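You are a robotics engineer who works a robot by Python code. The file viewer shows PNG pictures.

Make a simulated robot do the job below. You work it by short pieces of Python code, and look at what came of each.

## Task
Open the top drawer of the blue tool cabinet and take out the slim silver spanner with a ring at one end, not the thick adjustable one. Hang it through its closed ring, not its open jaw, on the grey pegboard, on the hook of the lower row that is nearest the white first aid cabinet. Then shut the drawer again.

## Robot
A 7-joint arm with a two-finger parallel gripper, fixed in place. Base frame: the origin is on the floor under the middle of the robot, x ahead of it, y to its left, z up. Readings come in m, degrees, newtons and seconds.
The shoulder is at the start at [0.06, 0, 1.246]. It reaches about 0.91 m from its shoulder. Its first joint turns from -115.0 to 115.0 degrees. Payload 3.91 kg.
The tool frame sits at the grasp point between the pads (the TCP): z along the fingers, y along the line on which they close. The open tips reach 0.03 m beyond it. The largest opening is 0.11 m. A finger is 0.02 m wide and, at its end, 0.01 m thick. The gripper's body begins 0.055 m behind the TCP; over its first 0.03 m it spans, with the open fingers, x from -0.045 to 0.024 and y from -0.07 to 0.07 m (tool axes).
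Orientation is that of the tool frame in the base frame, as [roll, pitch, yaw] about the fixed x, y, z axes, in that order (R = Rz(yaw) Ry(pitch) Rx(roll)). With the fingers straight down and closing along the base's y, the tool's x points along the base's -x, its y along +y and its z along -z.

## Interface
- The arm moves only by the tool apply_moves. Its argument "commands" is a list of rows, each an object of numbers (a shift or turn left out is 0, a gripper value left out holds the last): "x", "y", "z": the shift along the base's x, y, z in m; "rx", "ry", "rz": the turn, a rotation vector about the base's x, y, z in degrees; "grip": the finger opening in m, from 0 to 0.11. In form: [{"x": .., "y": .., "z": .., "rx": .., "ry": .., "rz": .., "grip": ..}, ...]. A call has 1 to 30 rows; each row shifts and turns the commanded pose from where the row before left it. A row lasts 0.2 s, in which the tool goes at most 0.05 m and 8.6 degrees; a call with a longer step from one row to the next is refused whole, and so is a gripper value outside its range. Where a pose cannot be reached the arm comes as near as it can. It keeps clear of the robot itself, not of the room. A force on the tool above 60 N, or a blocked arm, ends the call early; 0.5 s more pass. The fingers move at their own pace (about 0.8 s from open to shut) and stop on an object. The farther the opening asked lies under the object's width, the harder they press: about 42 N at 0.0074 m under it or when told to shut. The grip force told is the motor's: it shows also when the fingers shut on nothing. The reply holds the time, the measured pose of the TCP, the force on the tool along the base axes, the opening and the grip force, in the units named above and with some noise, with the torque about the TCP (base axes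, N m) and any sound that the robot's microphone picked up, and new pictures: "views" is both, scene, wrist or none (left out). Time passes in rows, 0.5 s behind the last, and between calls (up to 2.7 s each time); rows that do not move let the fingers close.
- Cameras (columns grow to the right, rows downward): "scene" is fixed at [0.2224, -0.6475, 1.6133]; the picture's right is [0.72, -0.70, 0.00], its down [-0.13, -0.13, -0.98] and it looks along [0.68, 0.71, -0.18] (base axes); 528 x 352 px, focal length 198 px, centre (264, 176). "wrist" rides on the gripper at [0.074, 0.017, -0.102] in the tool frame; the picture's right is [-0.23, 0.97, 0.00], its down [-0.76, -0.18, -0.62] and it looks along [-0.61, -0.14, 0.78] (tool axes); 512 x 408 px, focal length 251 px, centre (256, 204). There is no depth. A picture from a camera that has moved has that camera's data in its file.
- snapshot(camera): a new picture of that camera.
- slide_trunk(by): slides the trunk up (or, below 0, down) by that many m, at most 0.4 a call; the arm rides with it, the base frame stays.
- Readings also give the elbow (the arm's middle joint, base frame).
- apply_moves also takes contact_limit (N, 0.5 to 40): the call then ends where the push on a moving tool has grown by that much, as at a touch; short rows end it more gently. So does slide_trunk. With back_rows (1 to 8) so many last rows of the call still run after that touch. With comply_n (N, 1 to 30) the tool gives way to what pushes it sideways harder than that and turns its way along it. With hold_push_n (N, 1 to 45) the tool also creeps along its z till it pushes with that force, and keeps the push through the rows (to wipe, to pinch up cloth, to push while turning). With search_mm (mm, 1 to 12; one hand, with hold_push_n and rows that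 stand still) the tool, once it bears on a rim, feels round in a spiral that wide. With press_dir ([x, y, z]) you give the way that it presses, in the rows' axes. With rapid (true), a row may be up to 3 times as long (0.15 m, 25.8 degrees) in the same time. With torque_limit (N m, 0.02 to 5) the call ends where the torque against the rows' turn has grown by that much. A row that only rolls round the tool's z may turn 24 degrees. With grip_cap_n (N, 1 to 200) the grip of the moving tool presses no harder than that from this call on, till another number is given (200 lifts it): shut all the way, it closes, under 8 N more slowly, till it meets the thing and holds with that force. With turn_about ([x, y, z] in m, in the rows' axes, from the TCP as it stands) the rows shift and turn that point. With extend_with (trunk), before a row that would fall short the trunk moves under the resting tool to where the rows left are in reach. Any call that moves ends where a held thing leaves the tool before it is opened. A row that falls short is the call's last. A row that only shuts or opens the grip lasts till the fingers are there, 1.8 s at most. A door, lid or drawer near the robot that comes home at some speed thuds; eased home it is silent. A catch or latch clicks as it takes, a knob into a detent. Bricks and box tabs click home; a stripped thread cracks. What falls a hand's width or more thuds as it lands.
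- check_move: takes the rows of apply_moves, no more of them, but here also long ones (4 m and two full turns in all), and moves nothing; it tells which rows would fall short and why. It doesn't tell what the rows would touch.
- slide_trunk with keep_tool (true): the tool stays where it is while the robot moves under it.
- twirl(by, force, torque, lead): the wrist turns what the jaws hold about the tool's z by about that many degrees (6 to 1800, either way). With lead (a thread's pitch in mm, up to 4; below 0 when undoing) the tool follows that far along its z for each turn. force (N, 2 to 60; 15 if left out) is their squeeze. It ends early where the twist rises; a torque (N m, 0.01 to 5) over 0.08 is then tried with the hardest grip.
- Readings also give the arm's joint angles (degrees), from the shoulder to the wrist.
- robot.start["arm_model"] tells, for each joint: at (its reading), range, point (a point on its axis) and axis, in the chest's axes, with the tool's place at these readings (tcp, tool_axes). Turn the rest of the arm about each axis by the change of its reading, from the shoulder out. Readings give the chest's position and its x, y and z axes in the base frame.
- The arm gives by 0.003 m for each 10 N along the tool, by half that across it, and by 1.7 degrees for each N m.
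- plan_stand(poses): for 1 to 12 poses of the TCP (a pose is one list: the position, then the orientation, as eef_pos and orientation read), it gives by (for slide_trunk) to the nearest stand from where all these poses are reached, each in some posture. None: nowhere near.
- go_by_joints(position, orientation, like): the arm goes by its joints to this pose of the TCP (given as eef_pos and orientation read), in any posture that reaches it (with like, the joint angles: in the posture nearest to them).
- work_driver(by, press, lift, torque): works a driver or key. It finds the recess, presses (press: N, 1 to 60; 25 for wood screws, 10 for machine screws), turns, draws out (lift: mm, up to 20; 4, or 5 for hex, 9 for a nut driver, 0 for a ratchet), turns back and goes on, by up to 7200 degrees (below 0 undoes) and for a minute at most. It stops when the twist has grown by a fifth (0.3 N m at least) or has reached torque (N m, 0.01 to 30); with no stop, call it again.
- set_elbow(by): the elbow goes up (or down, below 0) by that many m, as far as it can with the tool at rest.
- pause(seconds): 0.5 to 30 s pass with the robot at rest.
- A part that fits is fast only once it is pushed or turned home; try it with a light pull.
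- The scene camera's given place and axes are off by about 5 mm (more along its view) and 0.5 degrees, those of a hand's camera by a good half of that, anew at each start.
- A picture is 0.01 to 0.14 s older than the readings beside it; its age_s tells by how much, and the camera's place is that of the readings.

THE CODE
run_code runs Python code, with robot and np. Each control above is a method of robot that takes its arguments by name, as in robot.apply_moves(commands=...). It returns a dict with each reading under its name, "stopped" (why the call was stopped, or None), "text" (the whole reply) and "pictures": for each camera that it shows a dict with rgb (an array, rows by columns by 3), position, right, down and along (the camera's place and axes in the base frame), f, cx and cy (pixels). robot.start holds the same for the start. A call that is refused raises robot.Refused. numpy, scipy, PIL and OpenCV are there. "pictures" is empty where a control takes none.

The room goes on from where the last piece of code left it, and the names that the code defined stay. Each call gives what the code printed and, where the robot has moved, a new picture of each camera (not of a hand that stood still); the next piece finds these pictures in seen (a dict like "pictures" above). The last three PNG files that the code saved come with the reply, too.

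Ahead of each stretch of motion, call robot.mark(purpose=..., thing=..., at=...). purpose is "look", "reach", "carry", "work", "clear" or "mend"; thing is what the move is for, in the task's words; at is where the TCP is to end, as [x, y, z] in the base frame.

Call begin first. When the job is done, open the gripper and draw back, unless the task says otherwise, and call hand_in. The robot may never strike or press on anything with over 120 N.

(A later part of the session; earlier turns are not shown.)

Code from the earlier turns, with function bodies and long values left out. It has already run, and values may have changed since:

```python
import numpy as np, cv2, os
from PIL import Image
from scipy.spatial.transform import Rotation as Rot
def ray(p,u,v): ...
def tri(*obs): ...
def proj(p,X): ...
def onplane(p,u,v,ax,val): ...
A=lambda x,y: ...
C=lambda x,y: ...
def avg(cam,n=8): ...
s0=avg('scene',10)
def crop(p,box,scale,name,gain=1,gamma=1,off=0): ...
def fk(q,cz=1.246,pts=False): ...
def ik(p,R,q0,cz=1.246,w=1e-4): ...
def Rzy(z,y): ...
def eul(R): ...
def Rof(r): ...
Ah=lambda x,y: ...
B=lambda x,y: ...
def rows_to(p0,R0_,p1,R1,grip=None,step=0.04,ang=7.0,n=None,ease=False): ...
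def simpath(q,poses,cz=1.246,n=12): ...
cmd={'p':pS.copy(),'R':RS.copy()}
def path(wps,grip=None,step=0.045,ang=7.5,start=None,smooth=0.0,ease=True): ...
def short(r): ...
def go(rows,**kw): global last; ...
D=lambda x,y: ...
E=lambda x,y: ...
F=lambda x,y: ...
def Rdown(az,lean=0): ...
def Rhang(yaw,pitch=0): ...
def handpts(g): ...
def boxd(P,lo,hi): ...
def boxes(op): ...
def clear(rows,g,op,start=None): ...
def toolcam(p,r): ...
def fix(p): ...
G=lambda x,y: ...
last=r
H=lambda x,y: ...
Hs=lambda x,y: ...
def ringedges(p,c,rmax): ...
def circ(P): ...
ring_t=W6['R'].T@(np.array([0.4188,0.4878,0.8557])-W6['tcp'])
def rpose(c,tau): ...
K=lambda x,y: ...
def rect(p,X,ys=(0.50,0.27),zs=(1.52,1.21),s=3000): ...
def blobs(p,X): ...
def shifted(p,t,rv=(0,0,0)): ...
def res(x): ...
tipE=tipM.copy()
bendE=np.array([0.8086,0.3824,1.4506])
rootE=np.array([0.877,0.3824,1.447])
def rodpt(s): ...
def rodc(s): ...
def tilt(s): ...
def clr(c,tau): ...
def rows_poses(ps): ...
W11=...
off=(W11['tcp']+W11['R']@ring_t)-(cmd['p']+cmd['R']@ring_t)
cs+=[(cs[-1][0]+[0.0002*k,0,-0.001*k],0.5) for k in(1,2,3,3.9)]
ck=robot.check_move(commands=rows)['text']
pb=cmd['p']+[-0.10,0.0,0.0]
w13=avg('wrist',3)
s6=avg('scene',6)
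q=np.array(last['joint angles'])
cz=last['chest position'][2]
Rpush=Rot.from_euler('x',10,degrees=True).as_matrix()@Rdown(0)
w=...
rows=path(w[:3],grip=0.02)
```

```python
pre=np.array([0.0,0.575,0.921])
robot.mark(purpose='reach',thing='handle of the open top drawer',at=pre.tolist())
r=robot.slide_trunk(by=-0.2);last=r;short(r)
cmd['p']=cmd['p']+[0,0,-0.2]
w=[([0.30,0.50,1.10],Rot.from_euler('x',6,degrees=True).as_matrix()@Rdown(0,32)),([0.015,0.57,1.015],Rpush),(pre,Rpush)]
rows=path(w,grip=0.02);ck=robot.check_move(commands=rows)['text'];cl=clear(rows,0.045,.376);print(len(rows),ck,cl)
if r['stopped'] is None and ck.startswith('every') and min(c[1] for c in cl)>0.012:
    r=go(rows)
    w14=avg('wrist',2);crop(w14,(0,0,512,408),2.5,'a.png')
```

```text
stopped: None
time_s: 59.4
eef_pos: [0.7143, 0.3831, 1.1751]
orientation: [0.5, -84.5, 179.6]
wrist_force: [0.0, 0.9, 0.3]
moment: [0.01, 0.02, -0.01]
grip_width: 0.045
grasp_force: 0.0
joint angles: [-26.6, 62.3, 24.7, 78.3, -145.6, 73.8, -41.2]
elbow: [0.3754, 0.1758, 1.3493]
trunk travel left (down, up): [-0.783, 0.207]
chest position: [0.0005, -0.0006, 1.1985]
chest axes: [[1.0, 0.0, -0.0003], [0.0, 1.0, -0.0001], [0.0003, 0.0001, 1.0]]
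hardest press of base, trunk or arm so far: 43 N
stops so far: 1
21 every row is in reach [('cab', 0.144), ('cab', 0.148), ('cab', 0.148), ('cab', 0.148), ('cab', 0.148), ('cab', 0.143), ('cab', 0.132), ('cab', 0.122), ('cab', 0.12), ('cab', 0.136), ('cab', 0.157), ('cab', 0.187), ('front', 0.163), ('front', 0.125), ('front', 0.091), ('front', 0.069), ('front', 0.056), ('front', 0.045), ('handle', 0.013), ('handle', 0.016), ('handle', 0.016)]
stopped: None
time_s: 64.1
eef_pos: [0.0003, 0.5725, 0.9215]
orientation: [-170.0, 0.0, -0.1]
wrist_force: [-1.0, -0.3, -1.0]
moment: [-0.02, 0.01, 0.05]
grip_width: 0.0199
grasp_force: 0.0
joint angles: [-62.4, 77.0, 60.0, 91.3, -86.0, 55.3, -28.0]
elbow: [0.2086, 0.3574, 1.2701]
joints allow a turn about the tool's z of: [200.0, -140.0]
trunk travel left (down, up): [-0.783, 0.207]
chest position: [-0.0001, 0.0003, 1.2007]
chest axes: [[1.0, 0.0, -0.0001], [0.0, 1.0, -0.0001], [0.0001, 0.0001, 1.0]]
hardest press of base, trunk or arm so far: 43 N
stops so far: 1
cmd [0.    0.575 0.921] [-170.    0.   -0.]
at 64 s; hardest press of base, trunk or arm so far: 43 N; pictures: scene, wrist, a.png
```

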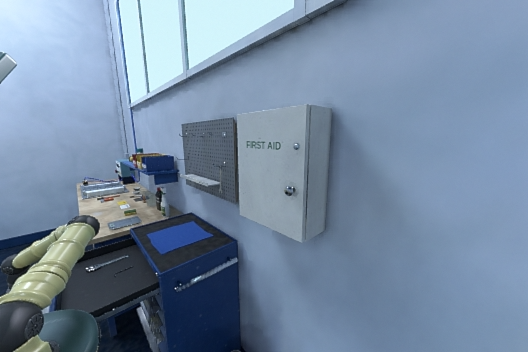

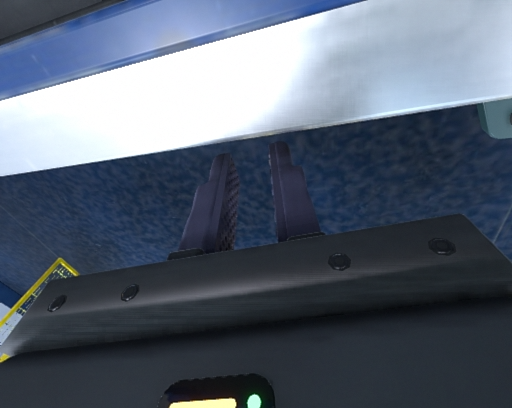

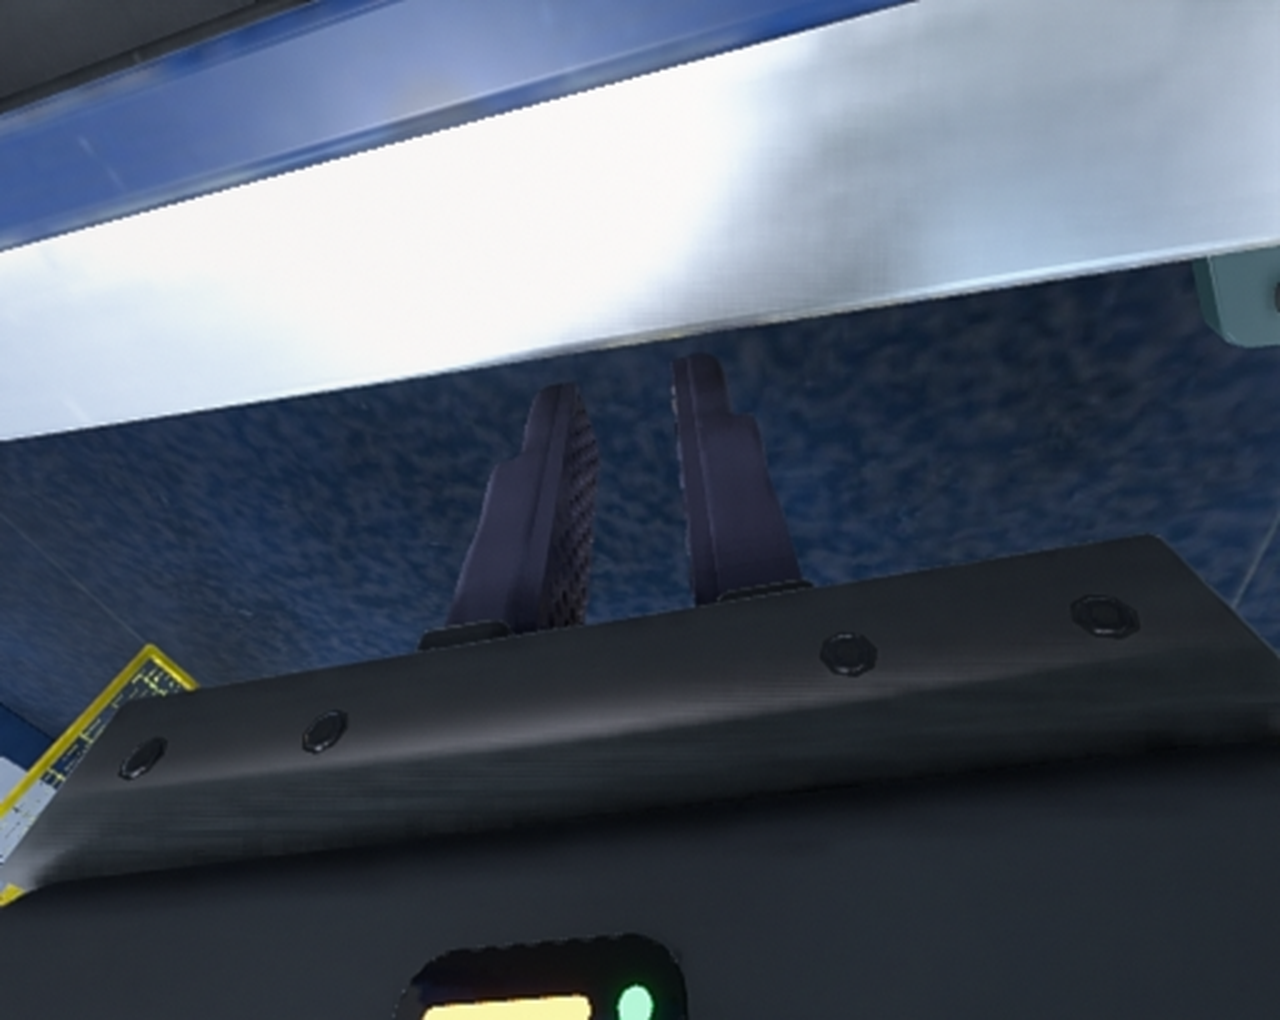

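```python
W14=fix(w14);print('lip',onplane(W14,*D(620,345),2,0.927))
st=np.array([.004,.006,.006,.006,.007,.009,.012,.016]+[.02]*13+[.016,.012,.008,.005]);st*=0.365/st.sum()
rows=[dict(x=float(s)) for s in st]
ck=robot.check_move(commands=rows+[dict(x=0.04)])['text'];print(len(rows),ck)
if ck.startswith('every'):
    robot.mark(purpose='work',thing='top drawer of the blue tool cabinet (push shut)',at=[0.396,0.575,0.921])
    r=go(rows)
    if r['stopped'] is None:
        r=go([dict(x=0.004)]*6+[dict(x=0.0025)]*8,contact_limit=14)
    w15=avg('wrist',2);crop(w15,(0,0,512,408),2.5,'a.png')
```

```text
lip [0.0356 0.5644 0.927 ]
25 every row is in reach
stopped: None
time_s: 69.4
eef_pos: [0.3609, 0.5728, 0.9224]
orientation: [-170.0, 0.1, 0.0]
wrist_force: [-4.7, 1.5, -0.5]
moment: [-0.01, -0.02, 0.02]
grip_width: 0.0199
grasp_force: 0.1
joint angles: [-33.6, 81.9, 62.6, 69.3, -72.9, 57.9, -82.1]
elbow: [0.3636, 0.2402, 1.2304]
joints allow a turn about the tool's z of: [320.0, -90.0]
trunk travel left (down, up): [-0.783, 0.207]
chest position: [0.0006, -0.0, 1.1941]
chest axes: [[1.0, 0.0, 0.0002], [0.0, 1.0, -0.0002], [-0.0002, 0.0002, 1.0]]
hardest press of base, trunk or arm so far: 43 N
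stops so far: 1
cmd [0.365 0.575 0.921] [-170.    0.   -0.]
stopped: stopped in row 13: the force on the tool changed by as much as was asked; the commanded pose now lies on the row's line, as far along as the tool got
time_s: 72.5
eef_pos: [0.3932, 0.5741, 0.9221]
orientation: [-169.9, 0.2, 0.0]
wrist_force: [-4.9, -1.3, 0.4]
moment: [0.01, -0.07, -0.09]
grip_width: 0.0198
grasp_force: 0.1
joint angles: [-33.3, 83.2, 62.7, 63.4, -70.7, 59.2, -88.6]
elbow: [0.3662, 0.242, 1.2215]
joints allow a turn about the tool's z of: [320.0, -80.0]
trunk travel left (down, up): [-0.779, 0.211]
chest position: [0.0006, -0.0002, 1.1941]
chest axes: [[1.0, 0.0, 0.0004], [0.0, 1.0, 0.0], [-0.0004, 0.0, 1.0]]
heard: click
hardest press of base, trunk or arm so far: 43 N
stops so far: 1
stopped in row 13: the force on the tool changed by as much as was asked; the commanded pose now lies on the row's line, as far along as the tool got
cmd [0.3932 0.5741 0.9221] [-169.9    0.2    0. ]
at 72 s; hardest press of base, trunk or arm so far: 43 N; pictures: scene, wrist, a.png
```

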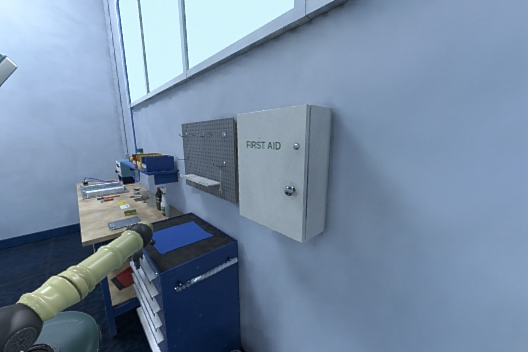

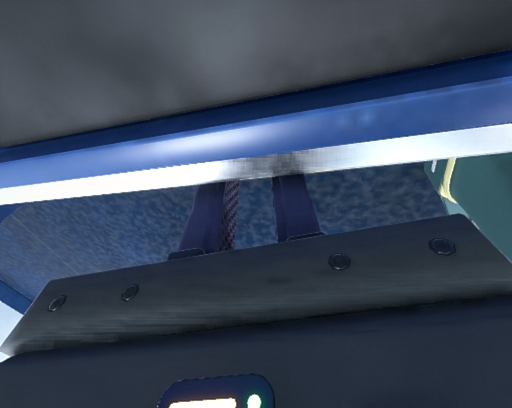

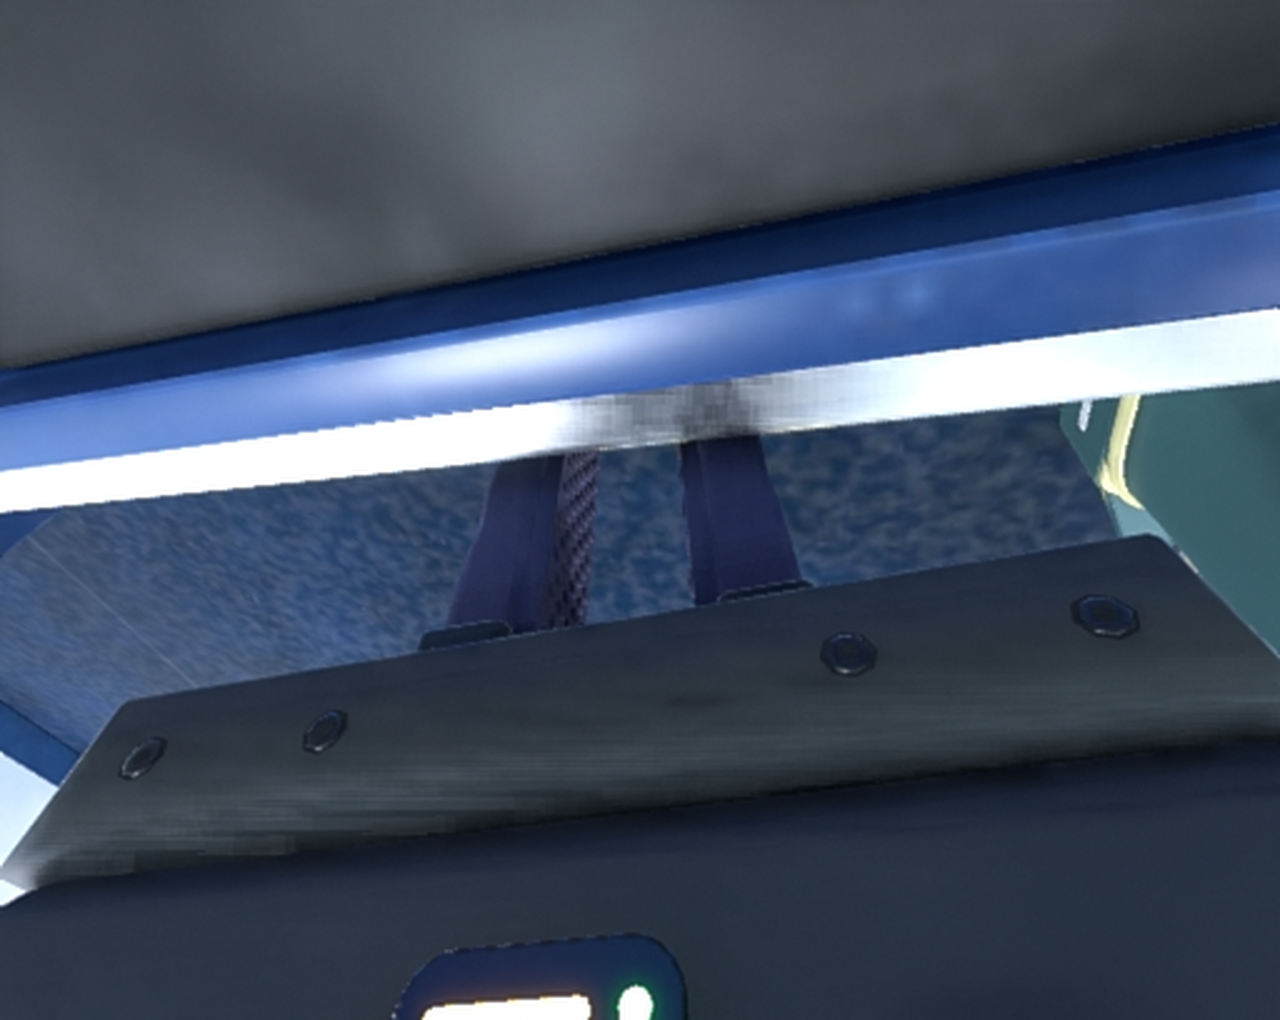

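```python
pe=np.array([0.27,0.52,1.08])
rows=path([(cmd['p']+[-0.04,0,0.02],cmd['R']),(pe,cmd['R'])],step=0.035)
for i,w_ in enumerate(rows):w_['grip']=0.02 if i<1 else 0.11
ck=robot.check_move(commands=rows)['text'];print(ck,clear(rows,0.02,0))
if ck.startswith('every'):
    robot.mark(purpose='clear',thing='shut top drawer of the blue tool cabinet',at=pe.tolist())
    r=go(rows)
s7=avg('scene',8);w16=avg('wrist',2)
a=[Image.fromarray(p['rgb']).crop((110,110,250,330)).resize((700,1100),Image.LANCZOS) for p in(s0,s7)]
im=Image.new('RGB',(1400,1100));im.paste(a[0],(0,0));im.paste(a[1],(700,0));im.save('a.png')
a=[Image.fromarray(p['rgb']).crop((135,260,175,310)).resize((640,800),Image.LANCZOS) for p in(s0,s7)]
im=Image.new('RGB',(1280,800));im.paste(a[0],(0,0));im.paste(a[1],(640,0));im.save('b.png')
crop(s7,(195,145,245,205),16,'c.png',gain=1.8,off=30)
```

```text
every row is in reach [('handle', 0.009), ('handle', 0.029), ('handle', 0.053), ('handle', 0.074), ('handle', 0.096), ('handle', 0.119), ('handle', 0.141), ('handle', 0.156), ('handle', 0.164)]
stopped: None
time_s: 75.0
eef_pos: [0.2714, 0.5186, 1.0797]
orientation: [-170.1, 0.0, -0.1]
wrist_force: [1.1, -0.3, -0.4]
moment: [0.04, 0.0, 0.0]
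grip_width: 0.1097
grasp_force: 0.0
joint angles: [-27.9, 61.1, 69.6, 94.1, -64.9, 61.1, -66.7]
elbow: [0.3499, 0.1937, 1.3702]
joints allow a turn about the tool's z of: [330.0, -110.0]
trunk travel left (down, up): [-0.779, 0.211]
chest position: [0.001, -0.0, 1.1945]
chest axes: [[1.0, 0.0, -0.0001], [0.0, 1.0, -0.0002], [0.0001, 0.0002, 1.0]]
hardest press of base, trunk or arm so far: 43 N
stops so far: 1
cmd [0.27 0.52 1.08] [-169.9    0.2    0. ]
at 75 s; hardest press of base, trunk or arm so far: 43 N; pictures: scene, wrist, a.png, b.png, c.png
```

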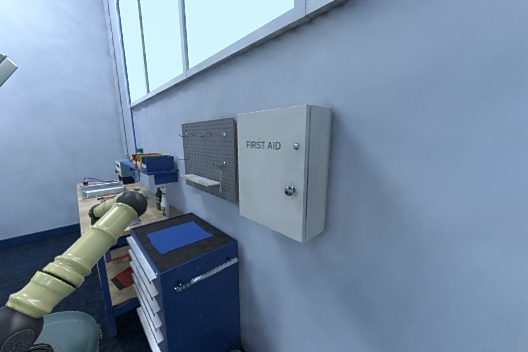

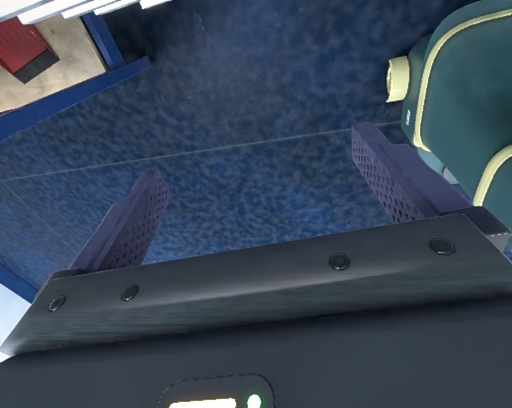

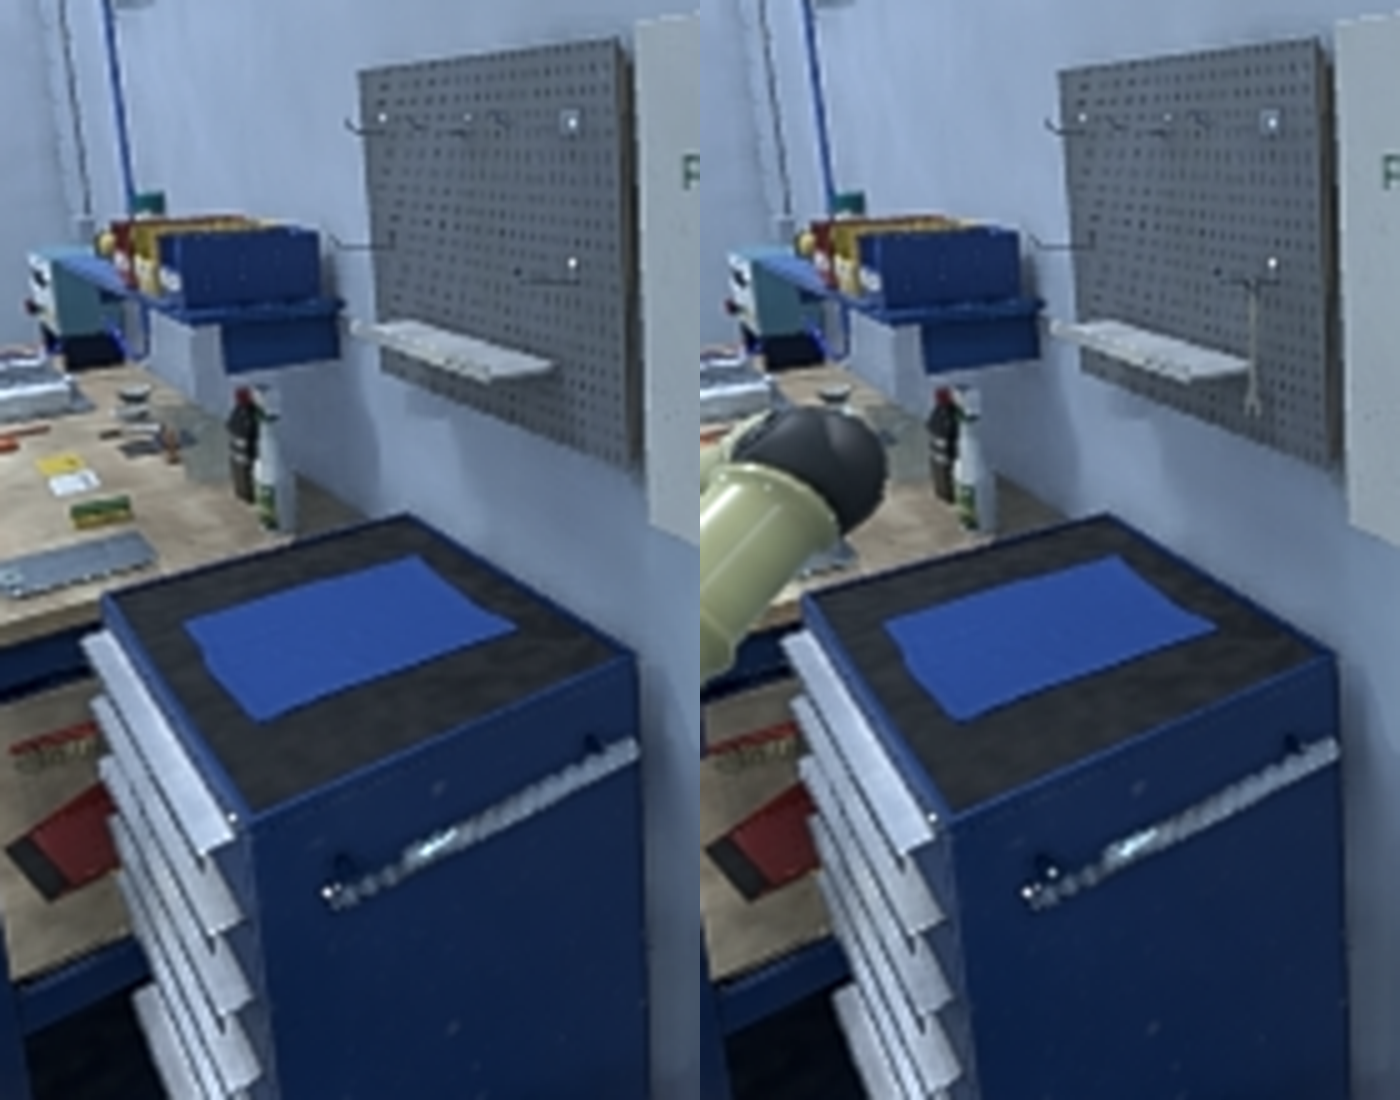

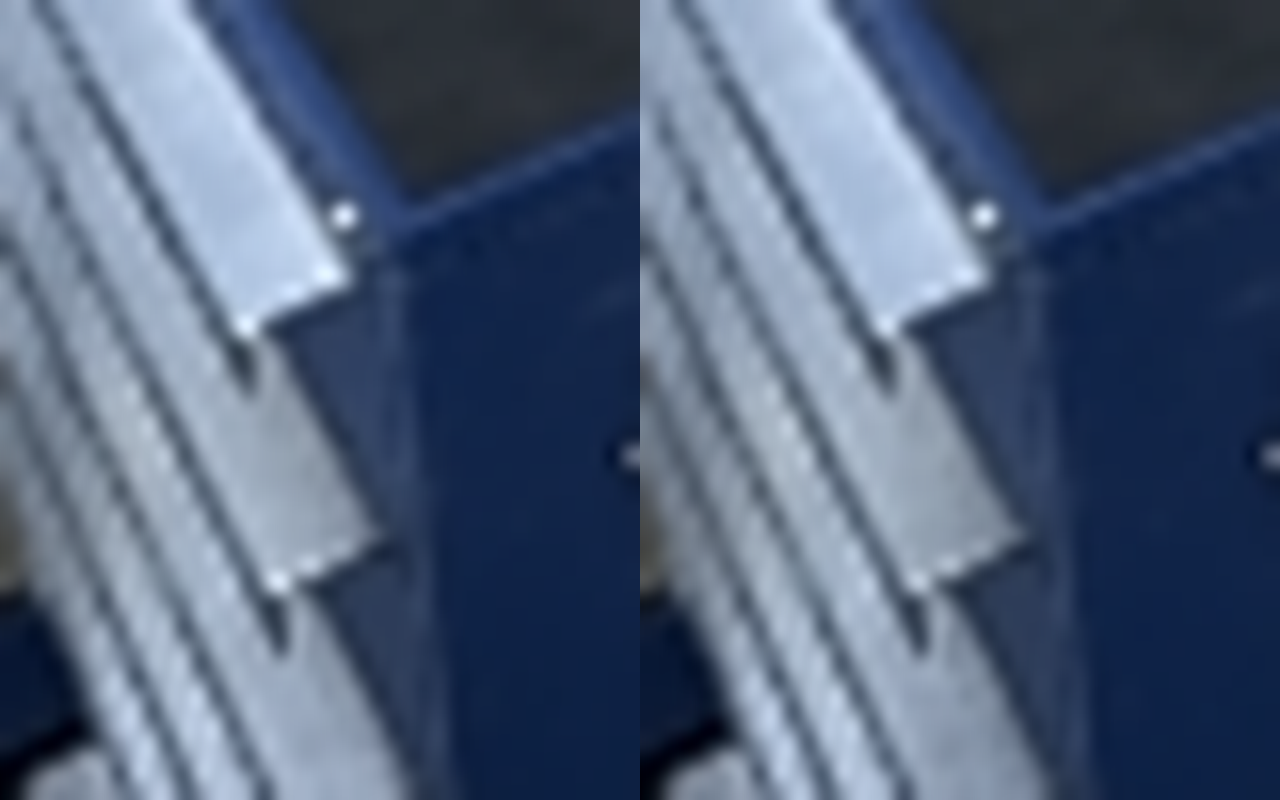

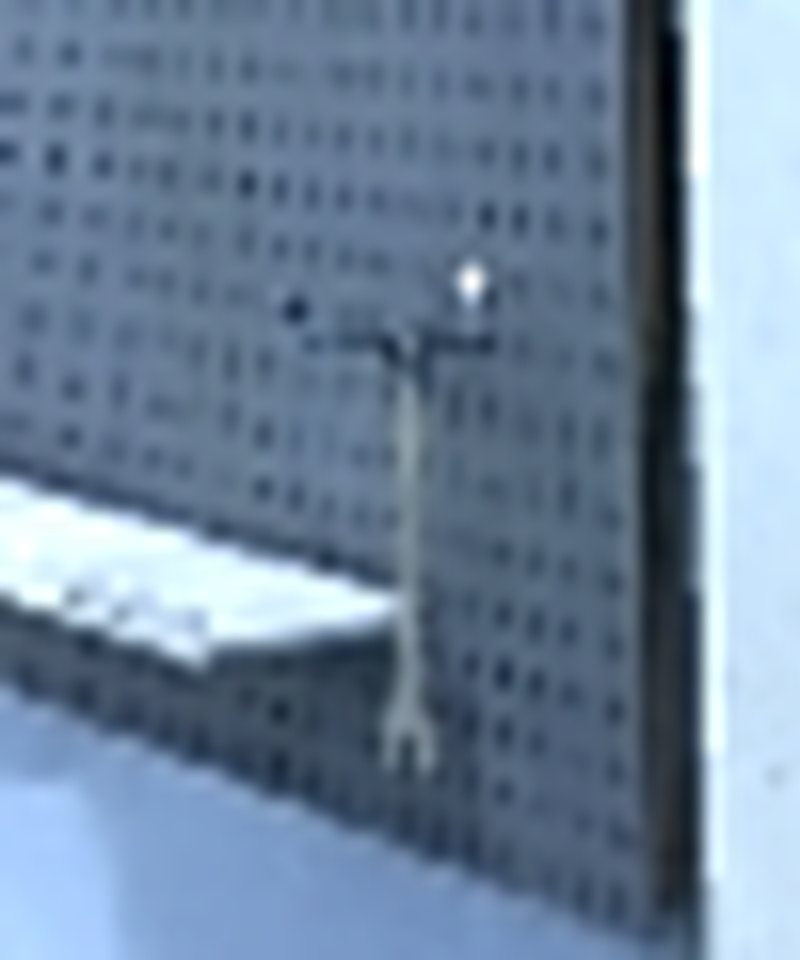

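Request:
hand_in()

```text
Handed in.
```

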